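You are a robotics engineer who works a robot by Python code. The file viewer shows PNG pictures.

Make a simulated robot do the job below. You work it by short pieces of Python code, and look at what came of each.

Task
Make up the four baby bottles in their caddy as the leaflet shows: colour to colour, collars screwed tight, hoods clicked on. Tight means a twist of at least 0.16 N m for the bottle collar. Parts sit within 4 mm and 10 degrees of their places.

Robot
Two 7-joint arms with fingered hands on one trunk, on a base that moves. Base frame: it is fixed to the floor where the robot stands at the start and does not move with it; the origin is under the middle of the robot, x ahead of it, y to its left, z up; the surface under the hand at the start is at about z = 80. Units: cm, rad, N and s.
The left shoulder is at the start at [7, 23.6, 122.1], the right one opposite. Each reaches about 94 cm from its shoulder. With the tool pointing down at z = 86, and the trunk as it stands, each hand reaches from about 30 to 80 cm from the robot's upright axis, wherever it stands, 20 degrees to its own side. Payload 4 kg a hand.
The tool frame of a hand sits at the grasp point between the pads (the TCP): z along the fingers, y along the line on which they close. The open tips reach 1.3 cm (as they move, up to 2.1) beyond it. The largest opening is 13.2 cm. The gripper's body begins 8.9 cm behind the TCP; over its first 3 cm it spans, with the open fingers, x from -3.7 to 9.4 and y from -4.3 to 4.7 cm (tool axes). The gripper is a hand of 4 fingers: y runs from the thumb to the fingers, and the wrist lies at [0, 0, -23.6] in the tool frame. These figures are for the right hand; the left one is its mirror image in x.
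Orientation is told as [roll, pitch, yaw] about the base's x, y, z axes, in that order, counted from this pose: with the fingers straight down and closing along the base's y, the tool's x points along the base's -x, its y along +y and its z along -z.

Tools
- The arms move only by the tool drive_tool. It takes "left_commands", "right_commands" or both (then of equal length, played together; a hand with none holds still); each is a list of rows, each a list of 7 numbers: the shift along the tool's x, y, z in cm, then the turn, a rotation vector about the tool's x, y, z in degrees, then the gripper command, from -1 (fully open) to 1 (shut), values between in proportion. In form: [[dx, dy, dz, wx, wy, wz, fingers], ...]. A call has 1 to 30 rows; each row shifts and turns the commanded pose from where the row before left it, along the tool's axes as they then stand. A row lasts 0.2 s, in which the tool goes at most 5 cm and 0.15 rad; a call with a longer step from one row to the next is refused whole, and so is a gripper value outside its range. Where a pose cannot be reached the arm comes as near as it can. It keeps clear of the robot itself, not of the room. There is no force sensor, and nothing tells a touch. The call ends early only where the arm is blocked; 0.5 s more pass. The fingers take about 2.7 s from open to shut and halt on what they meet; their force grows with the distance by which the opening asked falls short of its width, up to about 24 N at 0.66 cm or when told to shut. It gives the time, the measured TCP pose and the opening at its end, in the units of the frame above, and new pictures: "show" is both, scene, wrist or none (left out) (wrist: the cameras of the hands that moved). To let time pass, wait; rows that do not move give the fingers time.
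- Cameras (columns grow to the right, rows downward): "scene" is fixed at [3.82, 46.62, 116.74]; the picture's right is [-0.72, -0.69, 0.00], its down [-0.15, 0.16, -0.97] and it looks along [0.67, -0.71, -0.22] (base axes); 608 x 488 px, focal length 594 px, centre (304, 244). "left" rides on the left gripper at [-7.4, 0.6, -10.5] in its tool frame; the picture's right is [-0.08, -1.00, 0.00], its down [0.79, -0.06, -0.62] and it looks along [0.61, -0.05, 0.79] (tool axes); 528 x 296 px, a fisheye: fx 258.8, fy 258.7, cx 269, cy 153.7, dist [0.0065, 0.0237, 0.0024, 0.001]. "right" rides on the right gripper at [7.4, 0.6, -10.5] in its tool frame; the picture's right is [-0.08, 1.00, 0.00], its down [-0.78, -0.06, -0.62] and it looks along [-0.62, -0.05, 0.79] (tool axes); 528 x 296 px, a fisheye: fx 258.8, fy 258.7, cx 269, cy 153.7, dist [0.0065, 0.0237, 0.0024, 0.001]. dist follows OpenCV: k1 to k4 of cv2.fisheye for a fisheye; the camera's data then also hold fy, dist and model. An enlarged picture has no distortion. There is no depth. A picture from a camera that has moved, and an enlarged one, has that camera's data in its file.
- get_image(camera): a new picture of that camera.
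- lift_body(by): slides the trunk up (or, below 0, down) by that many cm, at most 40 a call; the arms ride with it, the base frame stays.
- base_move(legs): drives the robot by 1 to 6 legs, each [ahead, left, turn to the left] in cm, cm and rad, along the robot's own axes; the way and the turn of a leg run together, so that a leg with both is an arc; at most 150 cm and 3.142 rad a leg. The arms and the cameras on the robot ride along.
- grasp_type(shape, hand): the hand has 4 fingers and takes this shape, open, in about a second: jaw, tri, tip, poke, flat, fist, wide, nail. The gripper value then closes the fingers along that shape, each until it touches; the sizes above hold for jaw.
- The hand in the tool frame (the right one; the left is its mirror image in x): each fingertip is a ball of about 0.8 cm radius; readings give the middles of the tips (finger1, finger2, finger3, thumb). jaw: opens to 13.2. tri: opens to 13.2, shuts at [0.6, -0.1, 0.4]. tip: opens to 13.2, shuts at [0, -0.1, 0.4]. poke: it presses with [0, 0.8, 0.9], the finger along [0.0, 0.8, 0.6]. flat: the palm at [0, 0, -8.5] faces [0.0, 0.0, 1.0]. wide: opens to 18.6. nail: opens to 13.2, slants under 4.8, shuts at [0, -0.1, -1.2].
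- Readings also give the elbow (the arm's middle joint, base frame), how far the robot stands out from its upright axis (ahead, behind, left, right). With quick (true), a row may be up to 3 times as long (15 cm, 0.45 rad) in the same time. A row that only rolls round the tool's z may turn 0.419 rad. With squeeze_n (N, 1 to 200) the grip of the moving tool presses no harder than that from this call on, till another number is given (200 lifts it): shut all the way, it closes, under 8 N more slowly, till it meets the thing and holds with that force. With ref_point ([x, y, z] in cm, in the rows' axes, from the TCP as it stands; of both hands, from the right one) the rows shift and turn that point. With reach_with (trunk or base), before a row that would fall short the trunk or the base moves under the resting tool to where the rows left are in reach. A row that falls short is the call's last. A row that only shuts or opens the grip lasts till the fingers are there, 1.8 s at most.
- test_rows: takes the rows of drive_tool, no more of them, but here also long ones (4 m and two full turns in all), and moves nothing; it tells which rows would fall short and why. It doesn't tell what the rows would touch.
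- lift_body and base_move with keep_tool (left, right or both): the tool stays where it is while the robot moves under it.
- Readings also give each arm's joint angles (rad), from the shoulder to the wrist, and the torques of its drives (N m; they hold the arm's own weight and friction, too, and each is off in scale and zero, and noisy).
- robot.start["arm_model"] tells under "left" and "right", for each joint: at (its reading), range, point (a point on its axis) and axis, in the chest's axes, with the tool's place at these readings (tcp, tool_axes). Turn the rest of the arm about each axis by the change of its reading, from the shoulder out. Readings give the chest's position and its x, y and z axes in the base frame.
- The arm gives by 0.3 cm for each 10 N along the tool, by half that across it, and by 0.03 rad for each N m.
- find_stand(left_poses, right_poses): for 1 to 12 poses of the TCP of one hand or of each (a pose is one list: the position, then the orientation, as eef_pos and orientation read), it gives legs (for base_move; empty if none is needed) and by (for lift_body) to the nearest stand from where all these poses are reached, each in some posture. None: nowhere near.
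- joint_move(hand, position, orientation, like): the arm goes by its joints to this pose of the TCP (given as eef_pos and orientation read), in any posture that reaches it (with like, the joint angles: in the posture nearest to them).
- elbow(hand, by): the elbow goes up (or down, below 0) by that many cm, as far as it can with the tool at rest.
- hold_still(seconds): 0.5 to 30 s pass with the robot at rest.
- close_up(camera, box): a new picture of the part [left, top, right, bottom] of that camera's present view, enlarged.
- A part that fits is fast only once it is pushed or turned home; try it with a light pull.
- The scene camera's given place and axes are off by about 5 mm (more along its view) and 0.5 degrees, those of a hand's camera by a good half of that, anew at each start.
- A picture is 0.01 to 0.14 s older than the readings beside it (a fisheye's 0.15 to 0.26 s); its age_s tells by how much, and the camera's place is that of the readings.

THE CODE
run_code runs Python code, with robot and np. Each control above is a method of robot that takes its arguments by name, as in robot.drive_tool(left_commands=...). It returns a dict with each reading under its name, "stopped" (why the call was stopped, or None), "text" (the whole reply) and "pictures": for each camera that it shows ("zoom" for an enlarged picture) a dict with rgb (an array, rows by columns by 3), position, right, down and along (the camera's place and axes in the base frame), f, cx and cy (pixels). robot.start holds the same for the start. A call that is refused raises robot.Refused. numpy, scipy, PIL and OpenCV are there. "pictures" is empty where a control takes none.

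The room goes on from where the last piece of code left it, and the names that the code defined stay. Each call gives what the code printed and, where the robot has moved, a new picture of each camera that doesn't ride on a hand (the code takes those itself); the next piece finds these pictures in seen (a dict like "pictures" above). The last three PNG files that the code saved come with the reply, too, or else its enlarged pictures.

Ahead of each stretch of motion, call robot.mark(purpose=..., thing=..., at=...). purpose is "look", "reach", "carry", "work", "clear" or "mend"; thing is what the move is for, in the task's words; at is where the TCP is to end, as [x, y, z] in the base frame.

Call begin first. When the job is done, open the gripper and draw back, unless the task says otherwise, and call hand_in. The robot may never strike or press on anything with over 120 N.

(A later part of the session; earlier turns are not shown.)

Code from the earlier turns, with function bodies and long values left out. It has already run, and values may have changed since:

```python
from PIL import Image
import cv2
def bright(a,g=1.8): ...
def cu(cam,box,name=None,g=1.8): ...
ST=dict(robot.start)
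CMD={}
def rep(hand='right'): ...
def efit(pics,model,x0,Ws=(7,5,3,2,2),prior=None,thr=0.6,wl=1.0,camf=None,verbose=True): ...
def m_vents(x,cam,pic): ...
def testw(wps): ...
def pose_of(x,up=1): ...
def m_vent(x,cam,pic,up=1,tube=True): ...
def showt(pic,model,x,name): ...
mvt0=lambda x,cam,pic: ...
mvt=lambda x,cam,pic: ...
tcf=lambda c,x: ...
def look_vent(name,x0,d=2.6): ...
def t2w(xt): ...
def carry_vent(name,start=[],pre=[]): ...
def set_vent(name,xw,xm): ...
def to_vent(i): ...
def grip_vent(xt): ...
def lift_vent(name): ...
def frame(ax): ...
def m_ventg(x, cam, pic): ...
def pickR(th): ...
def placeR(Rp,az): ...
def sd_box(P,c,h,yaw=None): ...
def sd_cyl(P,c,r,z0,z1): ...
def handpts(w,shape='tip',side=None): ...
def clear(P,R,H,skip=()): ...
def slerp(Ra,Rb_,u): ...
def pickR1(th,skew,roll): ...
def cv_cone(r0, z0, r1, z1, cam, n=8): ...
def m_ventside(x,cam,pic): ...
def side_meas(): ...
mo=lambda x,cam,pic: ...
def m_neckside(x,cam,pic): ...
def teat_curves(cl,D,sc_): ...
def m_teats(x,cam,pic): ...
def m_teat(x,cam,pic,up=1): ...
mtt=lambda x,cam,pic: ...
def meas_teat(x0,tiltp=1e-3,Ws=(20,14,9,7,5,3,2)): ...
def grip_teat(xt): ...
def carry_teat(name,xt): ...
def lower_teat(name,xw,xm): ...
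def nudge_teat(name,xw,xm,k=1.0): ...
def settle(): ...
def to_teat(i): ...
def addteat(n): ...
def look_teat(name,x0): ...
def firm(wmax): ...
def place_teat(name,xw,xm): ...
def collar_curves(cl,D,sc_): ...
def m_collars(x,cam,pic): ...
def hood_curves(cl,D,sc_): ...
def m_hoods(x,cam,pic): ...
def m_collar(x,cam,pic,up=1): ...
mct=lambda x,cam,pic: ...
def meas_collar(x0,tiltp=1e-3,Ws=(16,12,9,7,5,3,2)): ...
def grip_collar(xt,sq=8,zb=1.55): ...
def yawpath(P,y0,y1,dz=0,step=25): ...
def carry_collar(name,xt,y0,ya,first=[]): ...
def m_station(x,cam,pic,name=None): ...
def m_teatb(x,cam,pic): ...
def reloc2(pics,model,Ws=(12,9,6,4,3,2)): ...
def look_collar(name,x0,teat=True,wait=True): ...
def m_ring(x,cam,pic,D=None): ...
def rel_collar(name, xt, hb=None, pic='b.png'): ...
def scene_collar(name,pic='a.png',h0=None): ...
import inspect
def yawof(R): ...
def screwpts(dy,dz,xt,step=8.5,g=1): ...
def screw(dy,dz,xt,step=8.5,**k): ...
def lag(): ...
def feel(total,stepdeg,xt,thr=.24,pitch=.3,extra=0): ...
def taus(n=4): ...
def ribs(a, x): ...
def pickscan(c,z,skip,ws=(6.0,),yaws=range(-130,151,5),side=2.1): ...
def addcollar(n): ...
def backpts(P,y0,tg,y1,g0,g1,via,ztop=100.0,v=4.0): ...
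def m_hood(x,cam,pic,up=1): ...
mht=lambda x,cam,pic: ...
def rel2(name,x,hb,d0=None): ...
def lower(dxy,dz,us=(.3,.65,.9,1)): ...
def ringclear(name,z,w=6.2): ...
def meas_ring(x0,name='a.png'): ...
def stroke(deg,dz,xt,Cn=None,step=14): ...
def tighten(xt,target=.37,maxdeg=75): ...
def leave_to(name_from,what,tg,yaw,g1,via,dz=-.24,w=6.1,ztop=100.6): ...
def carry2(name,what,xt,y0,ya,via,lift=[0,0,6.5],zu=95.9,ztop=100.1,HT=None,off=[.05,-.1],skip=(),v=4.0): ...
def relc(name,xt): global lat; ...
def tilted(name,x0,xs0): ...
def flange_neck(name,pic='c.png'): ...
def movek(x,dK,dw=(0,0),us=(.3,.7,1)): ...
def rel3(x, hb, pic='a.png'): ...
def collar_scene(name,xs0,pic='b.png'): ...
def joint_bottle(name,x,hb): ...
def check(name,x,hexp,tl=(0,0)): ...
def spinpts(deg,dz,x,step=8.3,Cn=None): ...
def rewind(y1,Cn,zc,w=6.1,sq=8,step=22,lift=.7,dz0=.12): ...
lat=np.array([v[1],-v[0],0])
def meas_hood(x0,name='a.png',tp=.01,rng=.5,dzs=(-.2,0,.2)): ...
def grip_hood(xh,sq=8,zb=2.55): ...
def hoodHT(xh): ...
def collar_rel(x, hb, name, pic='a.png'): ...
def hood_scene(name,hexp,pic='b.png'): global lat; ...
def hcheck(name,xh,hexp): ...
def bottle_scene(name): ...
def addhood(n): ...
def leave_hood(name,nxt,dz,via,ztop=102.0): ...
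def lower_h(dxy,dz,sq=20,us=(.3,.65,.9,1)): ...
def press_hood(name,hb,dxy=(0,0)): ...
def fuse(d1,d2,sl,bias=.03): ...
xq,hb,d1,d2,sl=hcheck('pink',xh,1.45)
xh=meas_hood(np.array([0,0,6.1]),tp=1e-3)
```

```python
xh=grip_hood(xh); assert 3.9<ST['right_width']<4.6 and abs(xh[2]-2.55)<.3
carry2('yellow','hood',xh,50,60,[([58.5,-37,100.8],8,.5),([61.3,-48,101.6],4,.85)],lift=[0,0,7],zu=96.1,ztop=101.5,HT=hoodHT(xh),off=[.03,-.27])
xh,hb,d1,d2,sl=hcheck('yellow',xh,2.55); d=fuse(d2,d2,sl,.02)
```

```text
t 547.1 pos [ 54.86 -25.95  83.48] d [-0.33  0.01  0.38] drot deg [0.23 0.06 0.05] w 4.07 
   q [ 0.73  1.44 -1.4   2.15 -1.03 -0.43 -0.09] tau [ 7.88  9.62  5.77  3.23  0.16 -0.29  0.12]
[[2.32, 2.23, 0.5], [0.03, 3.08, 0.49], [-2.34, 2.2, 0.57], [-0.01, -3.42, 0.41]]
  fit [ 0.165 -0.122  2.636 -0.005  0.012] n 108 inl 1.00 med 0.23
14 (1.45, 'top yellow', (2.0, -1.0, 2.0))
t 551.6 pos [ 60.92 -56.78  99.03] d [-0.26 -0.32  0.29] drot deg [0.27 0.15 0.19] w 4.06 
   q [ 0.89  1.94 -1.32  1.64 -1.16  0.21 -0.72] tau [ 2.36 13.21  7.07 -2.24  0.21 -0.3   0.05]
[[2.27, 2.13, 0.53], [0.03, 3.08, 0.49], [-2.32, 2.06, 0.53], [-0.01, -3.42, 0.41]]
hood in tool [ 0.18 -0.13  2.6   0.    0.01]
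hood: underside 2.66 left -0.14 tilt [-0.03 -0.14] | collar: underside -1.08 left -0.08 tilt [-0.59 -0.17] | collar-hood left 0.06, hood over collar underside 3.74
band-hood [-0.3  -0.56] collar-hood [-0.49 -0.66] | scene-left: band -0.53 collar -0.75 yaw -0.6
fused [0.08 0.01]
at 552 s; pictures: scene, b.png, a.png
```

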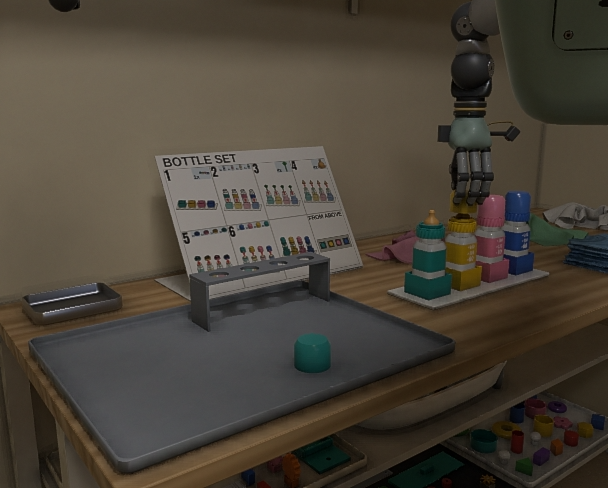

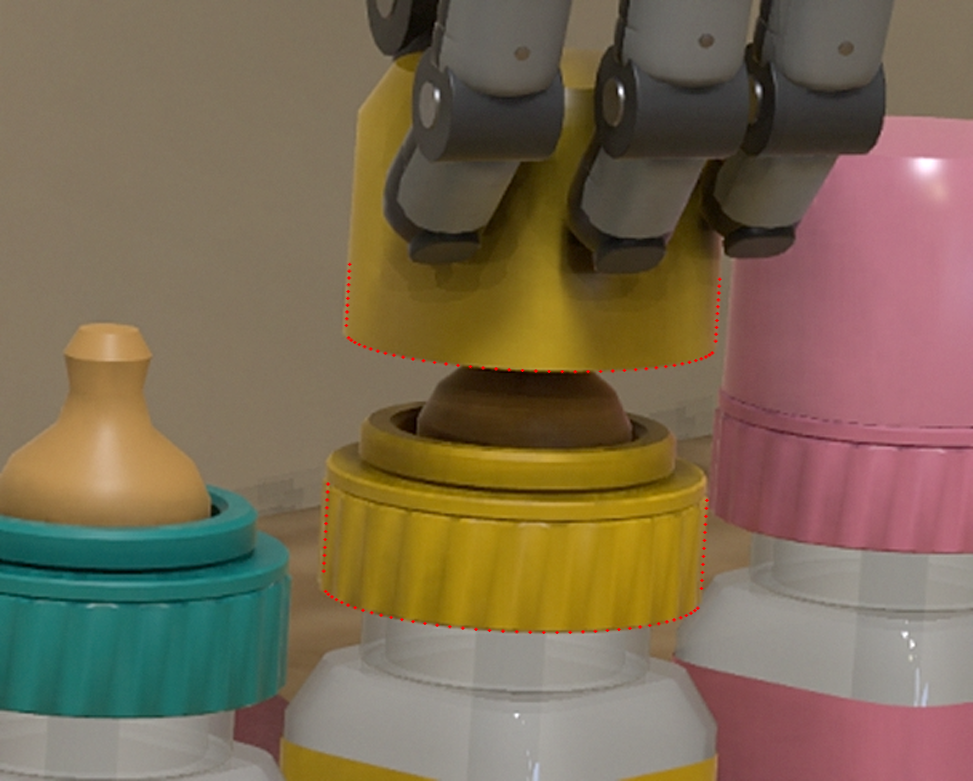

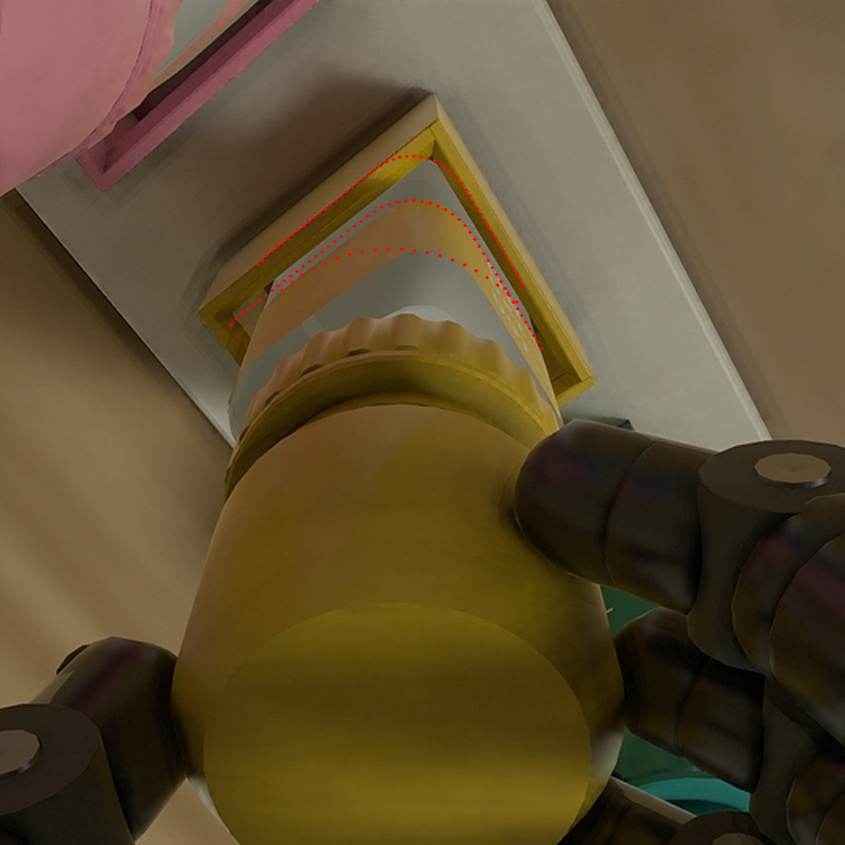

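```python
src=inspect.getsource(collar_rel).replace("gr=np.arange(-.6,.61,.1)","gr=np.arange(-.27,.28,.045)").replace("for k in(-.07,-.02,.03)","for k in(-.04,-.015,.01)").replace("Ws=(6,4,3,2)","Ws=(4,3,2)")
exec(src)
xh,hb,d1,d2,sl=hcheck('yellow',xh,2.66); d=fuse(d1,d2,sl,.02)
```

```text
hood in tool [ 0.18 -0.13  2.6   0.    0.01]
hood: underside 2.66 left -0.14 tilt [-0.06 -0.17] | collar: underside -1.08 left -0.08 tilt [-0.62 -0.16] | collar-hood left 0.06, hood over collar underside 3.74
band-hood [0.14 0.07] collar-hood [0.11 0.04] | scene-left: band 0.15 collar 0.11 yaw -0.9
fused [0.08 0.01]
at 552 s; pictures: b.png, a.png
```

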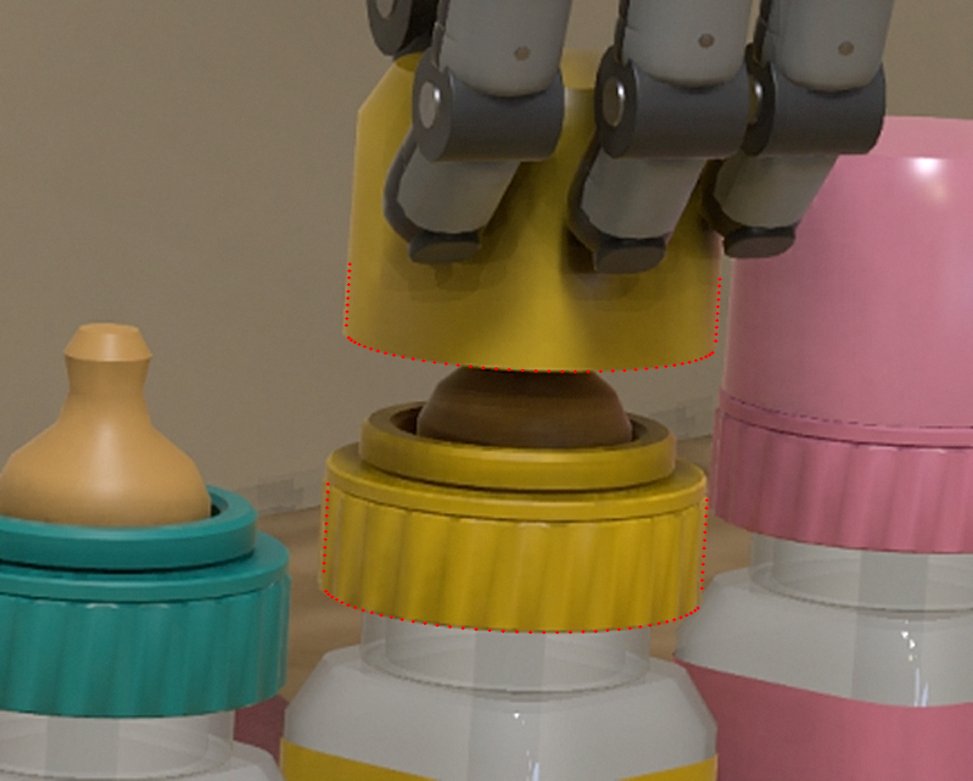

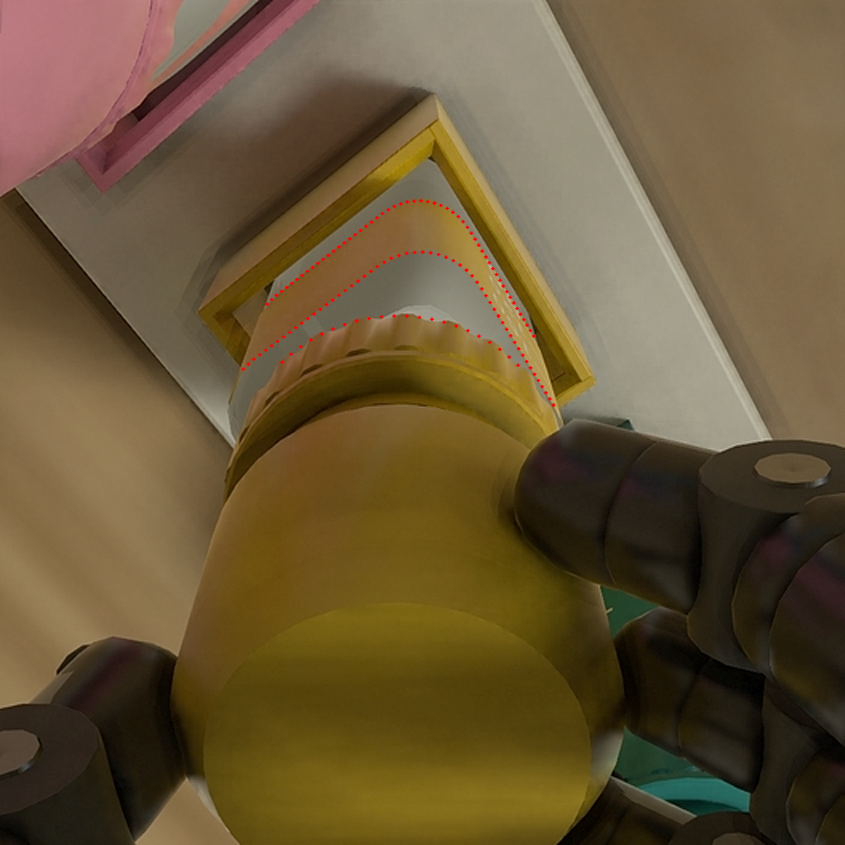

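```python
lower_h([.04,0],-(hb-1.5))
xh,hb,d1,d2,sl=hcheck('yellow',xh,1.5); d=fuse(d1,d2,sl,.02)
```

```text
t 553.7 pos [ 60.99 -56.72  97.8 ] d [-0.23 -0.26  0.23] drot deg [0.27 0.15 0.19] w 3.92 
   q [ 0.89  1.92 -1.35  1.63 -1.13  0.2  -0.72] tau [ 3.06 13.38  7.37 -1.61  0.11 -0.35  0.06]
hood in tool [ 0.17 -0.12  2.6   0.02  0.  ]
hood: underside 1.46 left -0.07 tilt [-0.11 -0.8 ] | collar: underside -1.08 left -0.07 tilt [-0.56 -0.19] | collar-hood left -0.00, hood over collar underside 2.54
band-hood [0.07 0.05] collar-hood [0.04 0.02] | scene-left: band 0.09 collar 0.05 yaw -0.9
fused [ 0.02 -0.  ]
at 554 s; pictures: scene, b.png, a.png
```

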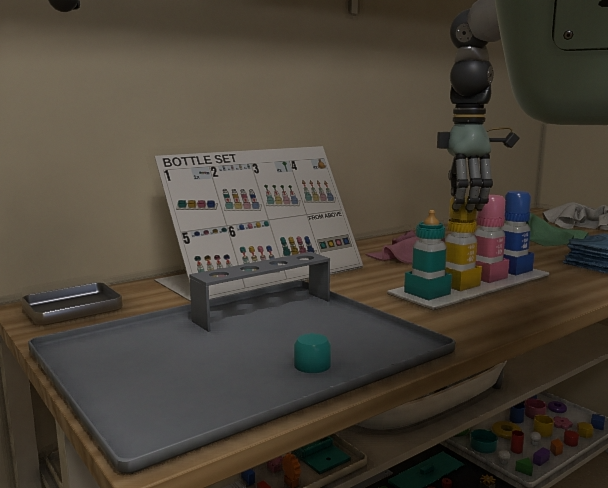

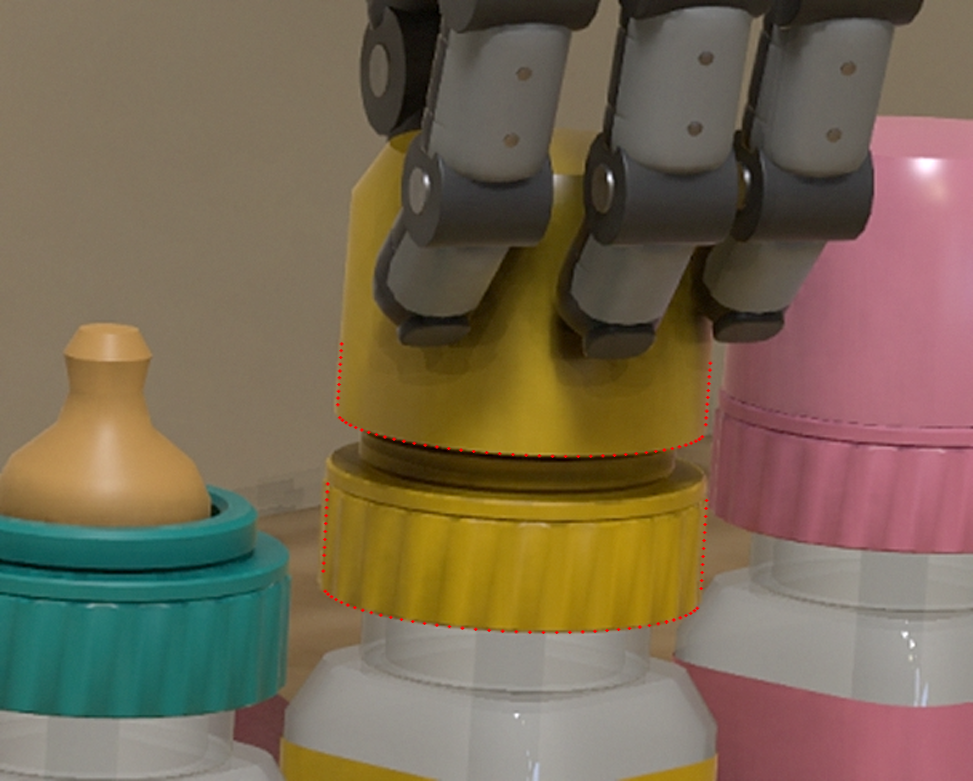

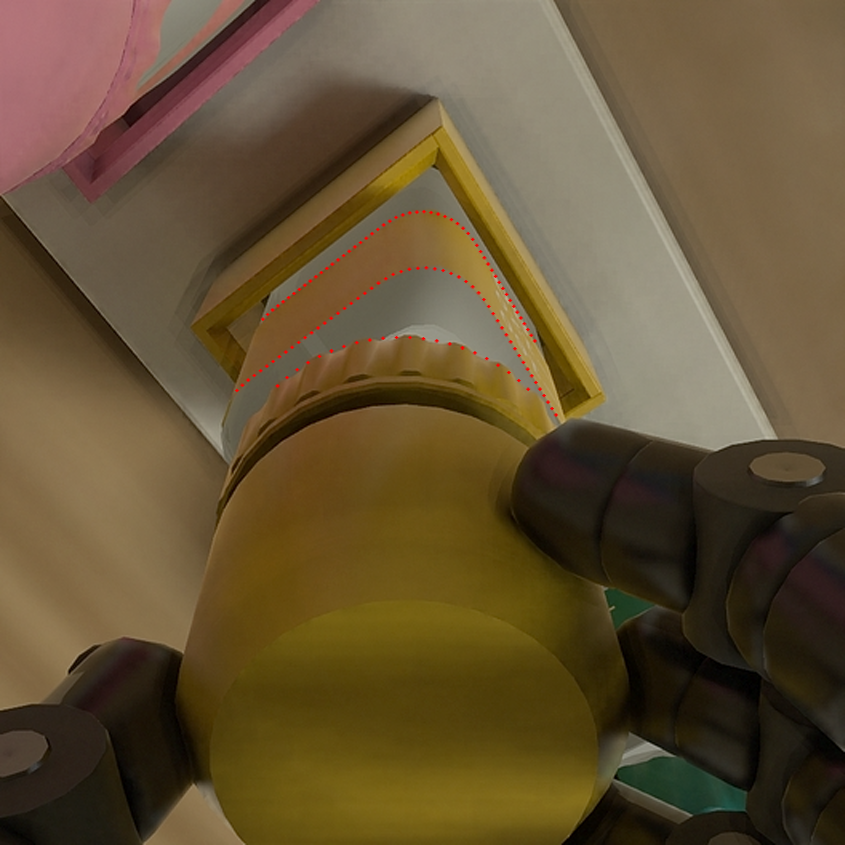

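```python
dzb=press_hood('yellow',hb,(0,0))
```

```text
asked 0.50 went 0.51, shoulder torque change -0.0
pressed: torque change -4.4 z 96.96
t 557.7 pos [ 61.05 -56.74  97.36] d [-0.17 -0.28  0.19] drot deg [0.27 0.15 0.19] w 3.99 
   q [ 0.88  1.92 -1.36  1.62 -1.11  0.2  -0.72] tau [ 3.68 13.1   7.23 -1.47  0.24 -0.39  0.14]
bottle dx -0.03 dz 0.28 yaw -0.9 tilt [-0.63 -1.  ]
at 558 s; pictures: scene, c.png
```

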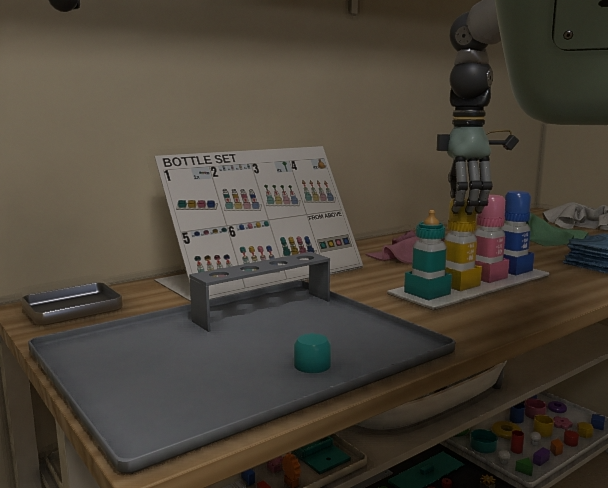

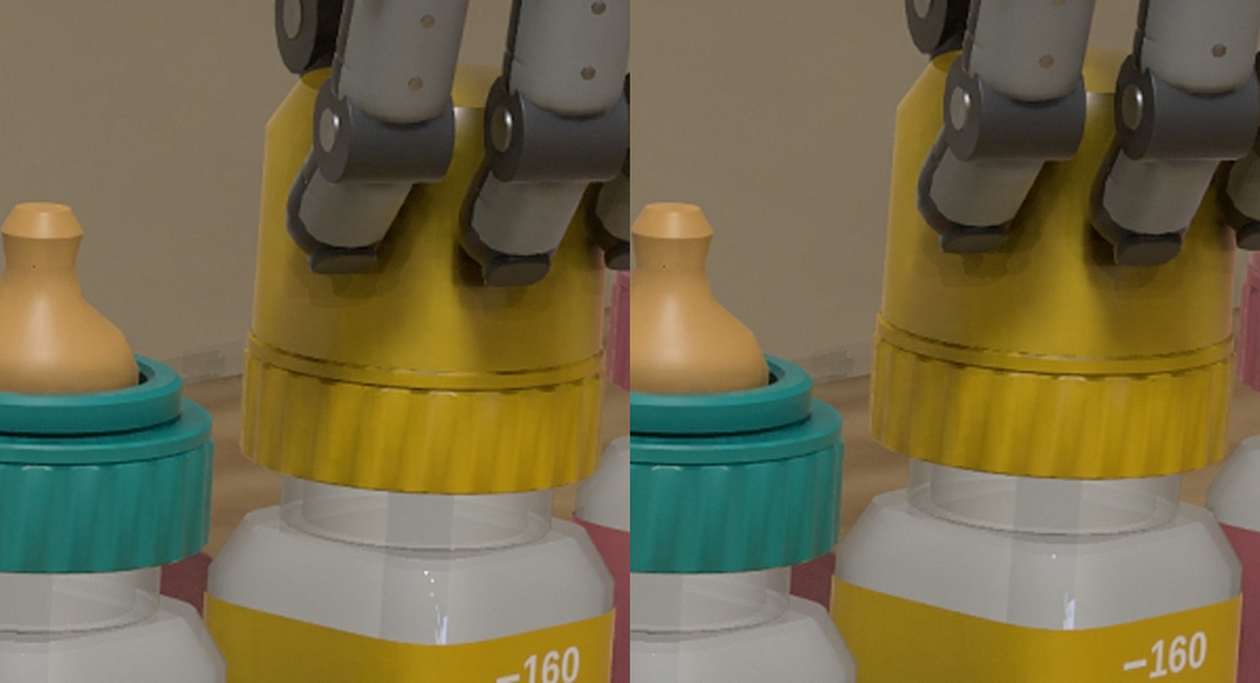

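```python
leave_hood('yellow','teal',-.27,[([60.5,-37,99.8],8,.45)])
xh=meas_hood(np.array([0,-.3,6.0]),tp=1e-3); bottle_scene('yellow')
```

```text
17 (1.47, 'hood teal', (0.0, 4.0, 0.0)) every row is in reach
t 564.3 pos [ 57.22 -10.1   86.85] d [-0.1  -0.15  0.34] drot deg [0.09 0.15 0.1 ] w 6.22 
   q [ 1.28  0.96 -1.78  2.12 -1.26 -0.38  0.45] tau [14.81  2.38  6.34  3.02  0.23 -0.37  0.08]
  fit [ 0.097 -0.365  6.121 -0.     0.   ] n 109 inl 0.95 med 0.25
bottle dx -0.12 dz 0.07 yaw -1.8 tilt [-1.42  0.73]
at 565 s; pictures: scene, a.png
```

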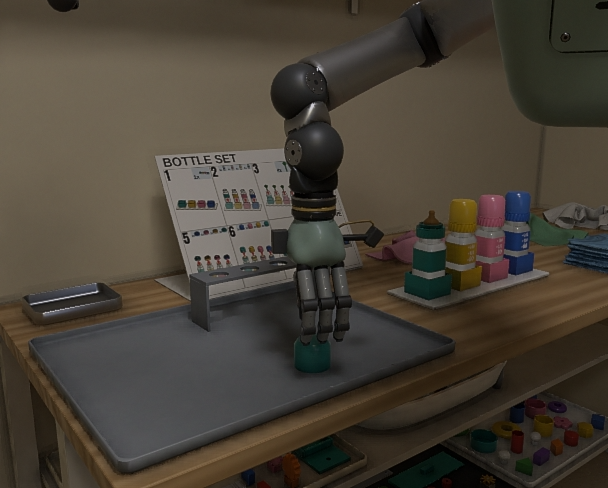

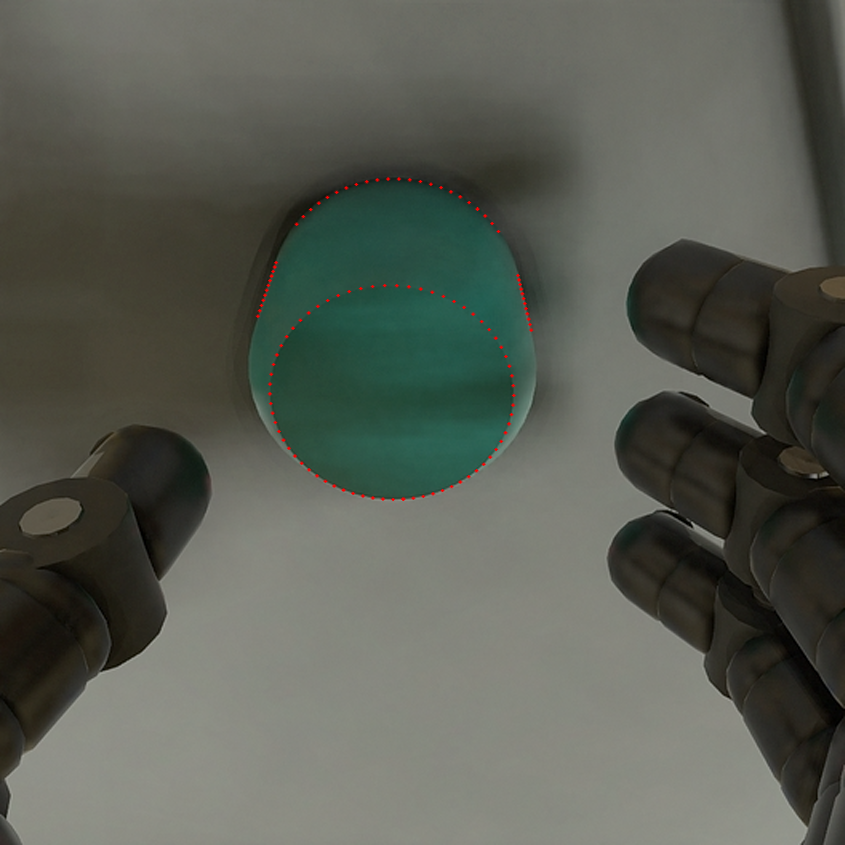

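```python
xh=grip_hood(xh); assert 3.9<ST['right_width']<4.6 and abs(xh[2]-2.55)<.3
carry2('teal','hood',xh,50,60,[([60,-25,97.5],7,.45),([62,-39,101.6],8,.8)],lift=[0,0,7],zu=96.1,ztop=101.5,HT=hoodHT(xh),off=[.03,-.25])
xh,hb,d1,d2,sl=hcheck('teal',xh,2.6); d=fuse(d1,d2,sl,.02)
```

```text
t 568.0 pos [ 57.38 -10.16  83.24] d [-0.16 -0.06  0.31] drot deg [0.09 0.15 0.1 ] w 4.1 
   q [ 1.21  0.94 -1.81  2.04 -1.18 -0.42  0.37] tau [14.45  2.06  6.43  3.24  0.15 -0.32  0.05]
[[2.29, 2.04, 0.47], [0.02, 3.12, 0.59], [-2.27, 2.17, 0.52], [0.01, -3.41, 0.19]]
  fit [ 0.132 -0.171  2.54  -0.001  0.002] n 108 inl 0.97 med 0.24
15 (1.5, 'top teal', (2.0, -1.0, 2.0))
t 572.7 pos [ 62.48 -47.85  98.87] d [-0.2  -0.28  0.23] drot deg [0.24 0.1  0.02] w 4.1 
   q [ 0.76  1.9  -1.15  1.85 -1.17  0.13 -0.46] tau [ 4.77 13.97  7.6  -0.64  0.17 -0.38  0.11]
[[2.29, 2.04, 0.47], [0.01, 3.0, 0.48], [-2.31, 2.09, 0.45], [0.01, -3.41, 0.19]]
hood in tool [ 0.18 -0.17  2.5   0.    0.02]
hood: underside 2.64 left -0.03 tilt [-0.23 -0.08] | collar: underside -1.11 left -0.08 tilt [-0.25 -0.37] | collar-hood left -0.04, hood over collar underside 3.75
band-hood [-0.26 -0.11] collar-hood [-0.01 -0.16] | scene-left: band -0.28 collar -0.09 yaw -0.2
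fused [-0.03 -0.  ]
at 573 s; pictures: scene, b.png, a.png
```

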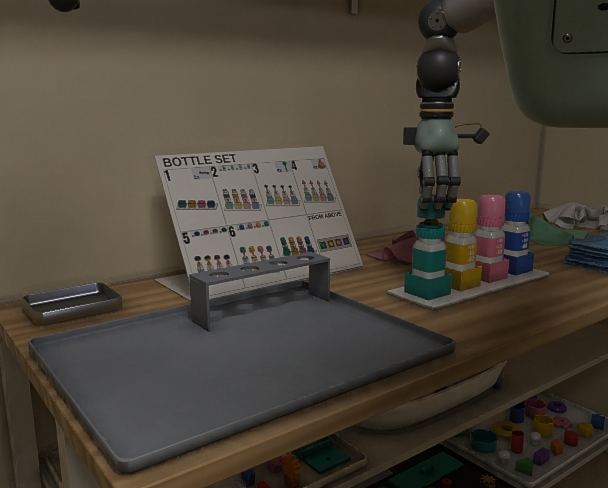

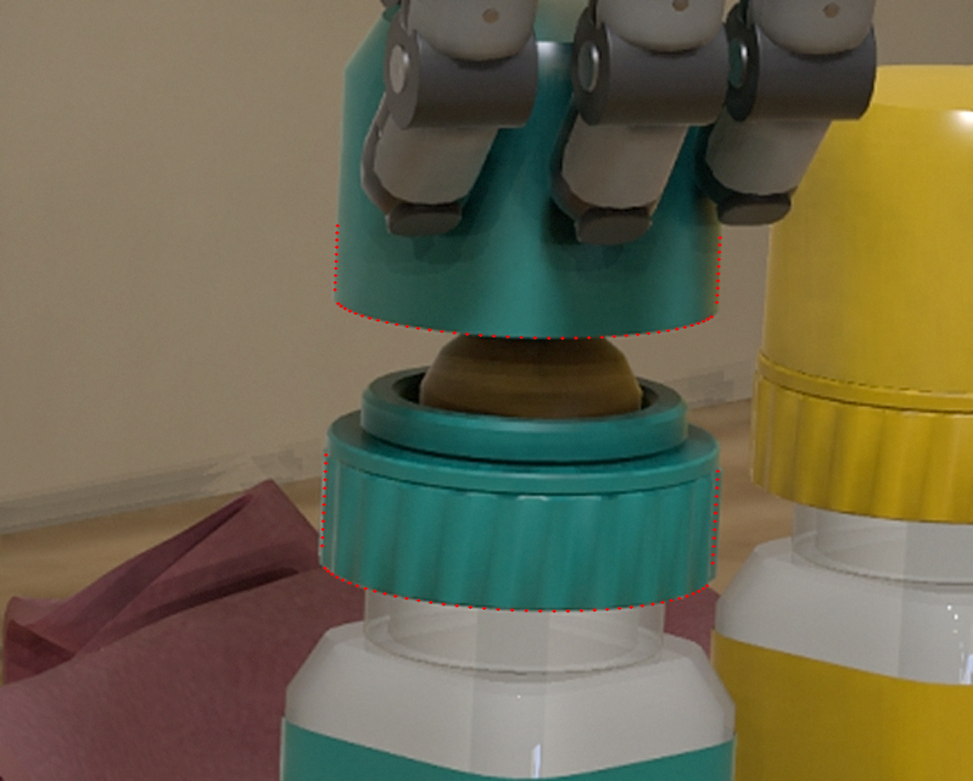

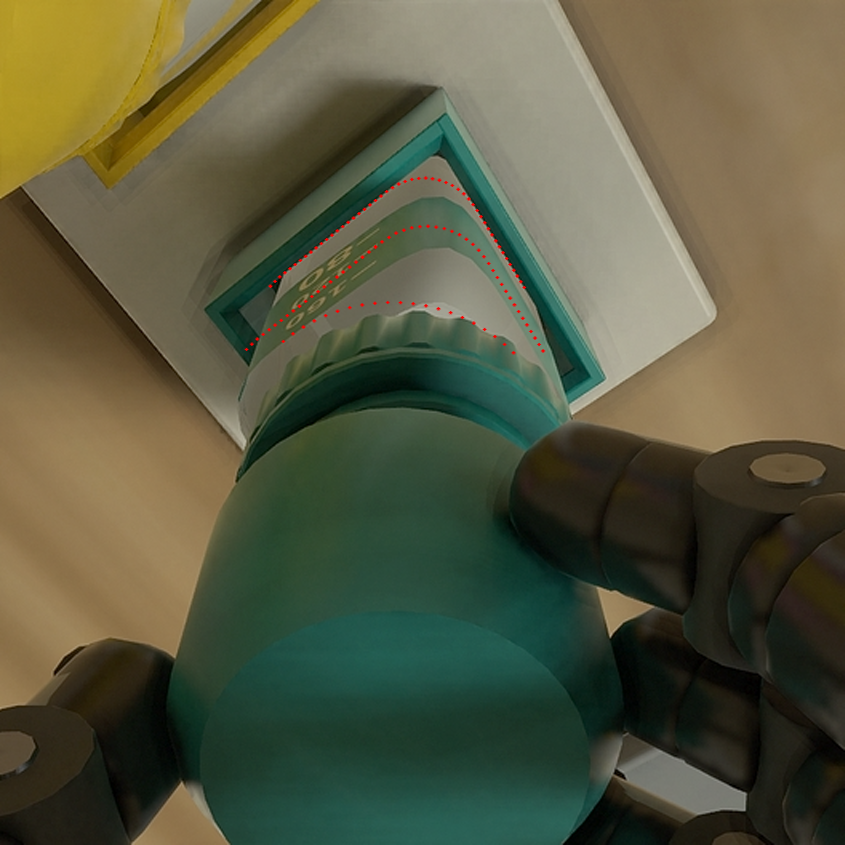

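```python
import inspect
print(src)
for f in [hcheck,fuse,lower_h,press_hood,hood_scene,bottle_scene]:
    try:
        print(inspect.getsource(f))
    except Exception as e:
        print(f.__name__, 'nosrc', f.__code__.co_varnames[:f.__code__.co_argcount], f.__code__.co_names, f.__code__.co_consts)
print(xh,hb,hexp)
rep()
```

```text
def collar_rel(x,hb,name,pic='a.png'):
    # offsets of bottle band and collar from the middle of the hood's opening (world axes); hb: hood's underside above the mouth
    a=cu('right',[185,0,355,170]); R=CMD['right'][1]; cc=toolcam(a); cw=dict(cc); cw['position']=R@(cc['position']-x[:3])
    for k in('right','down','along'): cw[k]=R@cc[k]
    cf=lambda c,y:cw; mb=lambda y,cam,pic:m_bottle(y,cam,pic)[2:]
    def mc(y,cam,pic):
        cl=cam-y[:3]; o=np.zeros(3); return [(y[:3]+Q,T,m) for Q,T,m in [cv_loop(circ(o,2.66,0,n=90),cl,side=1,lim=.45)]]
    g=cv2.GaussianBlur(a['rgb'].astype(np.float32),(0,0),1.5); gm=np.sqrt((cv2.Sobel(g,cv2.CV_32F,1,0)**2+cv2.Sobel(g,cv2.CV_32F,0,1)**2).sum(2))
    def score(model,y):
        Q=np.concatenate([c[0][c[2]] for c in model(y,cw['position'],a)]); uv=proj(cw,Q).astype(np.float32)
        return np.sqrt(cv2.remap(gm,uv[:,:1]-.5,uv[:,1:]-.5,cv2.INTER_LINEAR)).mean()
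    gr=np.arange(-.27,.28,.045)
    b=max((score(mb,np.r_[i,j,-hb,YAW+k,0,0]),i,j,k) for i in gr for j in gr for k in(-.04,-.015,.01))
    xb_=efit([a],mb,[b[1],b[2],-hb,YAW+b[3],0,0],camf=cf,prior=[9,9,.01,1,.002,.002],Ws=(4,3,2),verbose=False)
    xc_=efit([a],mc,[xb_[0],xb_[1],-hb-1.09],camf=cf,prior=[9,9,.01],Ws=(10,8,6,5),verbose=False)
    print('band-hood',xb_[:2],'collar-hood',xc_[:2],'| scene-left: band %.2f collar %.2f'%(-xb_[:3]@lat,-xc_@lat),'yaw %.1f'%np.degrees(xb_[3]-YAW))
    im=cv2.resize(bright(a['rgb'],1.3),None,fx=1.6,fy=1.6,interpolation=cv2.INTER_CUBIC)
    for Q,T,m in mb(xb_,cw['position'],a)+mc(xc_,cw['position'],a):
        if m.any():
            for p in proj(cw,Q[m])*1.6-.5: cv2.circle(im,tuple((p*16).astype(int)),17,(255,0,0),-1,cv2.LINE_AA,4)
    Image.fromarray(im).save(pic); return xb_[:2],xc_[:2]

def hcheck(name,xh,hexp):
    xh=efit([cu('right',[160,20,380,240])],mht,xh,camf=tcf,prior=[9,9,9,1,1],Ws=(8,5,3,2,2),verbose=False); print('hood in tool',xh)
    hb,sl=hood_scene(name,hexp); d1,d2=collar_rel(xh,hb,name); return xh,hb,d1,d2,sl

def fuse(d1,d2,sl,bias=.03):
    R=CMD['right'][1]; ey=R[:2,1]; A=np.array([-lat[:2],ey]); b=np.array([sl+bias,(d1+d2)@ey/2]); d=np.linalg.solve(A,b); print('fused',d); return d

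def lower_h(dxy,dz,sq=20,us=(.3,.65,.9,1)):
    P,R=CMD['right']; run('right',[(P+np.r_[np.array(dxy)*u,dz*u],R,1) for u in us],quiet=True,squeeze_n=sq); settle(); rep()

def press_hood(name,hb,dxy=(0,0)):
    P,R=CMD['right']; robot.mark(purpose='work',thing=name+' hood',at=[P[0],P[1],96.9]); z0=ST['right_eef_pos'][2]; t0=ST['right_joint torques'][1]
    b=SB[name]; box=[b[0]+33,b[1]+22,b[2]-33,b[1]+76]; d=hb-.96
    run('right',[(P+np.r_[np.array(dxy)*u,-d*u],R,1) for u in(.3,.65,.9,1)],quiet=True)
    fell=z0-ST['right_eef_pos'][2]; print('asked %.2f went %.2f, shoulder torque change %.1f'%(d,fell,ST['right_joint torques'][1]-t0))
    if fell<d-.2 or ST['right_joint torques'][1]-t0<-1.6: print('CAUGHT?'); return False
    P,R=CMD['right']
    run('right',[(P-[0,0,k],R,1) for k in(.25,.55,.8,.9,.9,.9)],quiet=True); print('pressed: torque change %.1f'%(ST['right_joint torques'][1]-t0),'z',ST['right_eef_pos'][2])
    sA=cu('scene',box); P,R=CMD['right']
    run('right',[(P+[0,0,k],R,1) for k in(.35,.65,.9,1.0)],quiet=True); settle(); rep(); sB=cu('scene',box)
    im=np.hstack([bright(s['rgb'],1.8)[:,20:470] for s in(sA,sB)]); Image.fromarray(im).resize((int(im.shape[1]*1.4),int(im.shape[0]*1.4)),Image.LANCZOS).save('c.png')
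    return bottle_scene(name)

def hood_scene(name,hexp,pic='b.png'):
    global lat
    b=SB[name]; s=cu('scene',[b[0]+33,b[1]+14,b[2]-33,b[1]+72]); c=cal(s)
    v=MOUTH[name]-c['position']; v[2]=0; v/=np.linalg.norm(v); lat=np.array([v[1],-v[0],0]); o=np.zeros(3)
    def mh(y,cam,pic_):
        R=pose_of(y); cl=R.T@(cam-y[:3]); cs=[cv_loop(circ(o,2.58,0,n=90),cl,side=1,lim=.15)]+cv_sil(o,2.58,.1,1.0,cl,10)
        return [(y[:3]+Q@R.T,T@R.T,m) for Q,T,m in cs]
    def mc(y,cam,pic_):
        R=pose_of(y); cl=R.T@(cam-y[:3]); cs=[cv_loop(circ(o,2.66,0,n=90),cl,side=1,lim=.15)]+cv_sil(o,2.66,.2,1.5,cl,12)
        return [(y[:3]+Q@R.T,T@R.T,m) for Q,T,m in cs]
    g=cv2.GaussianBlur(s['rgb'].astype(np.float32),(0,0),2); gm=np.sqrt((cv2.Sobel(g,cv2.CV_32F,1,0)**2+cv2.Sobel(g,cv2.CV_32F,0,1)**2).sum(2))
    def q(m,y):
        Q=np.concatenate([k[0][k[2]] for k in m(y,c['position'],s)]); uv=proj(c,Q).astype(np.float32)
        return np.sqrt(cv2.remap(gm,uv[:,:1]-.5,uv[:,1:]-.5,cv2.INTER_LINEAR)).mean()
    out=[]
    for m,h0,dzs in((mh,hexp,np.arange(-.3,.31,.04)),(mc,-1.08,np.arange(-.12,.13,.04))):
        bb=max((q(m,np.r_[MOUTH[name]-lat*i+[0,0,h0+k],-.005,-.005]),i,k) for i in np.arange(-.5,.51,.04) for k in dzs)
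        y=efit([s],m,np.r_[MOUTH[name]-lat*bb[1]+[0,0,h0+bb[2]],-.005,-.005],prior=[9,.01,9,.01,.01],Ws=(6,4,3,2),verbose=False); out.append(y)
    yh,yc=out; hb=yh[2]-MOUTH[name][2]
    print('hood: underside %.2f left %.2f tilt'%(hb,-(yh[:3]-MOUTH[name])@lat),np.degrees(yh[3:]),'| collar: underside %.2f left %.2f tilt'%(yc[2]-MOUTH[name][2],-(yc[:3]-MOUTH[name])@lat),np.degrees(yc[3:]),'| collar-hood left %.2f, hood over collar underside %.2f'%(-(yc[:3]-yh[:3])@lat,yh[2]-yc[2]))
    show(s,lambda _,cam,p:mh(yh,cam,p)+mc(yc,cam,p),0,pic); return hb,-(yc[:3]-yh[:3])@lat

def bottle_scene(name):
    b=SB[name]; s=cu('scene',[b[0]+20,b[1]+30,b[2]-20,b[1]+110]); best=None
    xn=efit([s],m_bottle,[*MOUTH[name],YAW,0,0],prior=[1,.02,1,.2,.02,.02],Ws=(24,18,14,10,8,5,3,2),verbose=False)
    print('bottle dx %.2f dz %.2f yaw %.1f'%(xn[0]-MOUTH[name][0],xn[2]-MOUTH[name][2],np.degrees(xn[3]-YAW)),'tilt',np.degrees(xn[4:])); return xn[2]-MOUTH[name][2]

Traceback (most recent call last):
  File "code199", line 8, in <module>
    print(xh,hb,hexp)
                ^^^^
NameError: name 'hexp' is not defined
at 573 s; pictures: none, as the robot has not moved
```

```python
print(xh,hb); rep()
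xh=efit([cu('right',[160,20,380,240])],mht,xh,camf=tcf,prior=[9,9,9,1,1],Ws=(8,5,3,2,2),verbose=False); print(xh)
hb,sl=hood_scene('teal',2.64)
print(lat, CMD['right'])
a=cu('right',[185,0,355,170])
Image.fromarray(cv2.resize(bright(a['rgb'],1.3),None,fx=1.6,fy=1.6,interpolation=cv2.INTER_CUBIC)).save('raw.png')
d1,d2=collar_rel(xh,hb,'teal')
```

```text
[ 0.18 -0.17  2.5   0.    0.02] 2.6441209927914997
t 573.2 pos [ 62.53 -47.79  98.8 ] d [-0.15 -0.22  0.16] drot deg [0.24 0.1  0.02] w 4.1 
   q [ 0.76  1.89 -1.14  1.85 -1.17  0.13 -0.46] tau [ 4.55 13.59  7.55 -0.85  0.18 -0.31  0.07]
[ 0.18 -0.17  2.5   0.    0.02]
hood: underside 2.64 left -0.03 tilt [-0.22 -0.06] | collar: underside -1.11 left -0.08 tilt [-0.27 -0.4 ] | collar-hood left -0.04, hood over collar underside 3.75
[-0.85 -0.53  0.  ] (array([ 62.68, -47.57,  98.64]), array([[-0.64, -0.77, -0.  ],
       [-0.77,  0.64, -0.  ],
       [-0.  , -0.  , -1.  ]]))
band-hood [-0.26 -0.11] collar-hood [-0.01 -0.16] | scene-left: band -0.28 collar -0.09 yaw -0.2
at 573 s; pictures: b.png, raw.png, a.png
```

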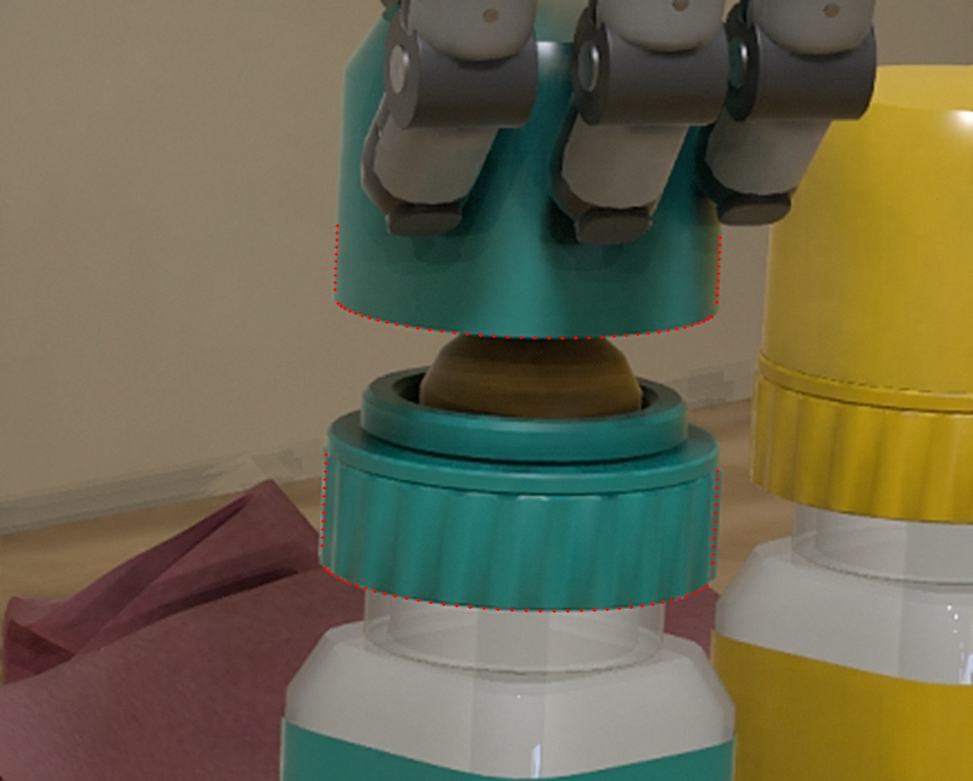

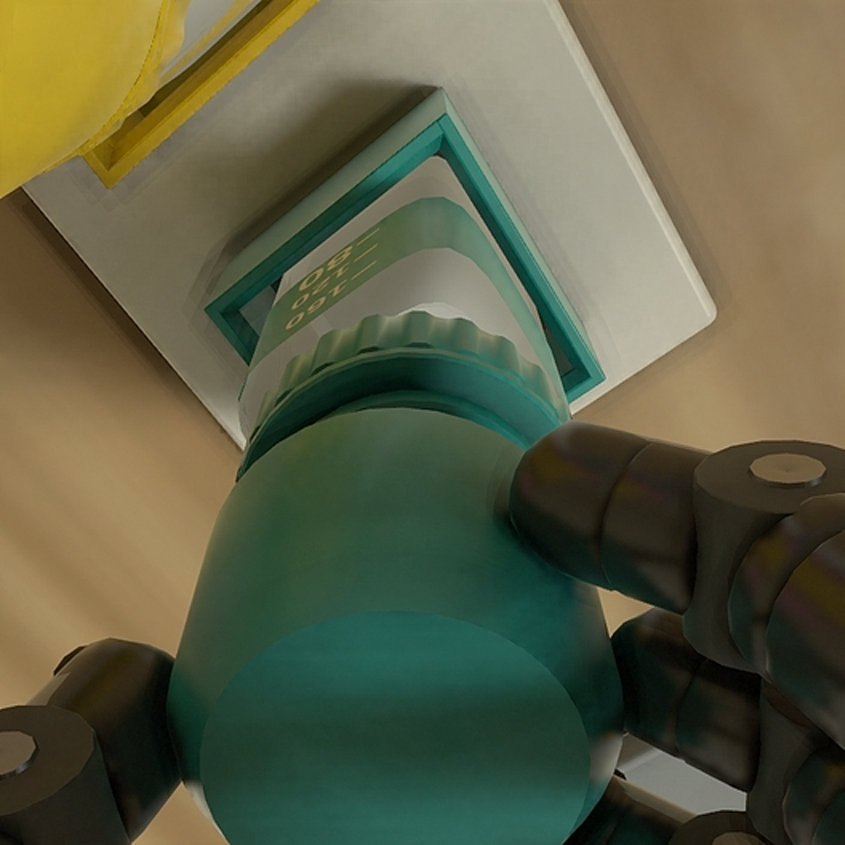

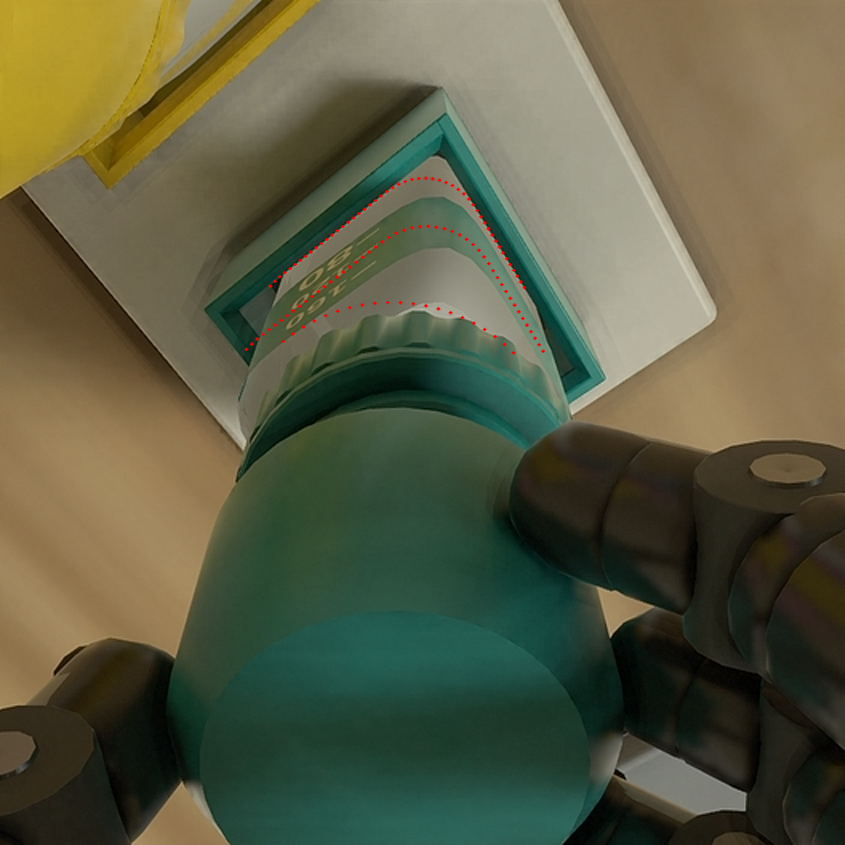

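```python
src2=src.replace("def collar_rel(x,hb,name,pic='a.png'):","def collar_rel2(x,hb,name,sl,pic='a.png'):").split("def hcheck")[0]
src2=src2.replace("gr=np.arange(-.27,.28,.045)","vv=np.array([-lat[1],lat[0]]); cand=[-lat[:2]*(sl+u)+vv*t for u in np.arange(-.12,.17,.04) for t in np.arange(-.6,.61,.04)]")
src2=src2.replace("for i in gr for j in gr for k in","for i,j in cand for k in")
exec(src2)
d1,d2=collar_rel2(xh,hb,'teal',sl); d=fuse(d1,d2,sl,.02)
```

```text
band-hood [-0.08  0.18] collar-hood [-0.11  0.15] | scene-left: band 0.02 collar -0.01 yaw -1.4
fused [-0.12  0.14]
at 573 s; pictures: a.png
```

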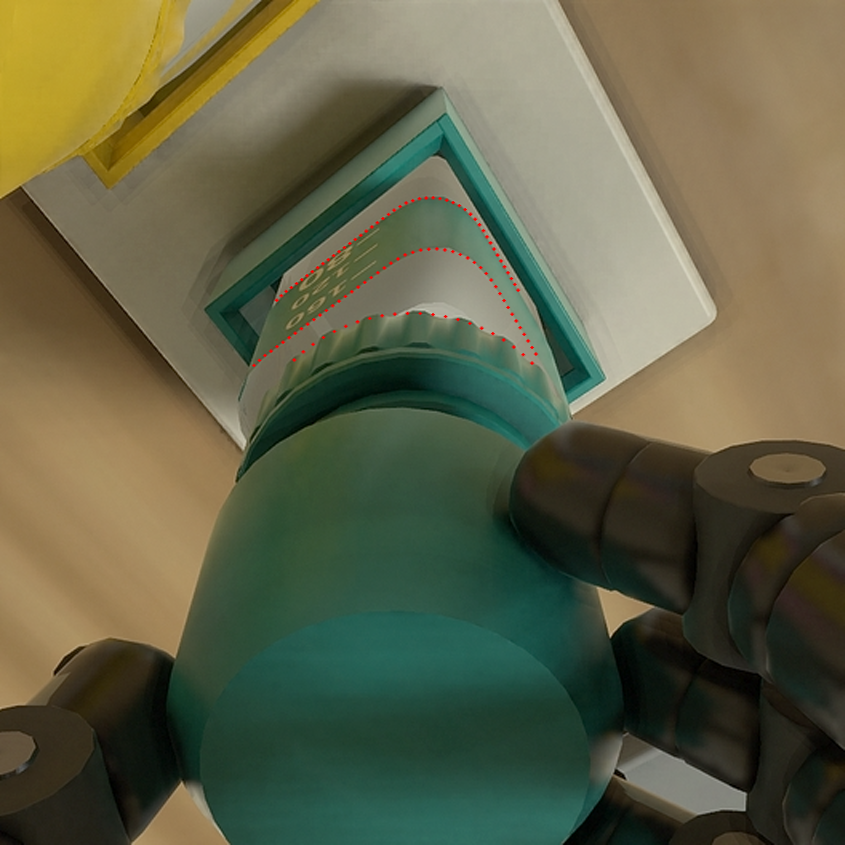

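```python
P,R=CMD['right']
robot.mark(purpose='carry',thing='teal hood',at=[P[0]-.08,P[1]+.1,P[2]-1.1])
lower_h([-.08,.10],-(hb-1.52))
def hcheck2(name,xh,hexp):
    xh=efit([cu('right',[160,20,380,240])],mht,xh,camf=tcf,prior=[9,9,9,1,1],Ws=(8,5,3,2,2),verbose=False); print('hood in tool',xh)
    hb,sl=hood_scene(name,hexp); d1,d2=collar_rel2(xh,hb,name,sl); return xh,hb,d1,d2,sl
xh,hb,d1,d2,sl=hcheck2('teal',xh,1.5); d=fuse(d1,d2,sl,.02)
```

```text
t 575.2 pos [ 62.5  -47.71  97.89] d [-0.1  -0.24  0.37] drot deg [0.24 0.1  0.02] w 3.99 
   q [ 0.75  1.88 -1.17  1.85 -1.14  0.12 -0.45] tau [ 4.98 13.6   7.54 -1.14  0.15 -0.28  0.06]
hood in tool [ 0.21 -0.16  2.5  -0.    0.03]
hood: underside 1.55 left -0.09 tilt [-0.56  0.34] | collar: underside -1.11 left -0.08 tilt [-0.29 -0.37] | collar-hood left 0.01, hood over collar underside 2.65
band-hood [-0.06  0.08] collar-hood [0.02 0.02] | scene-left: band -0.01 collar 0.03 yaw -1.8
fused [-0.01  0.06]
at 575 s; pictures: scene, b.png, a.png
```

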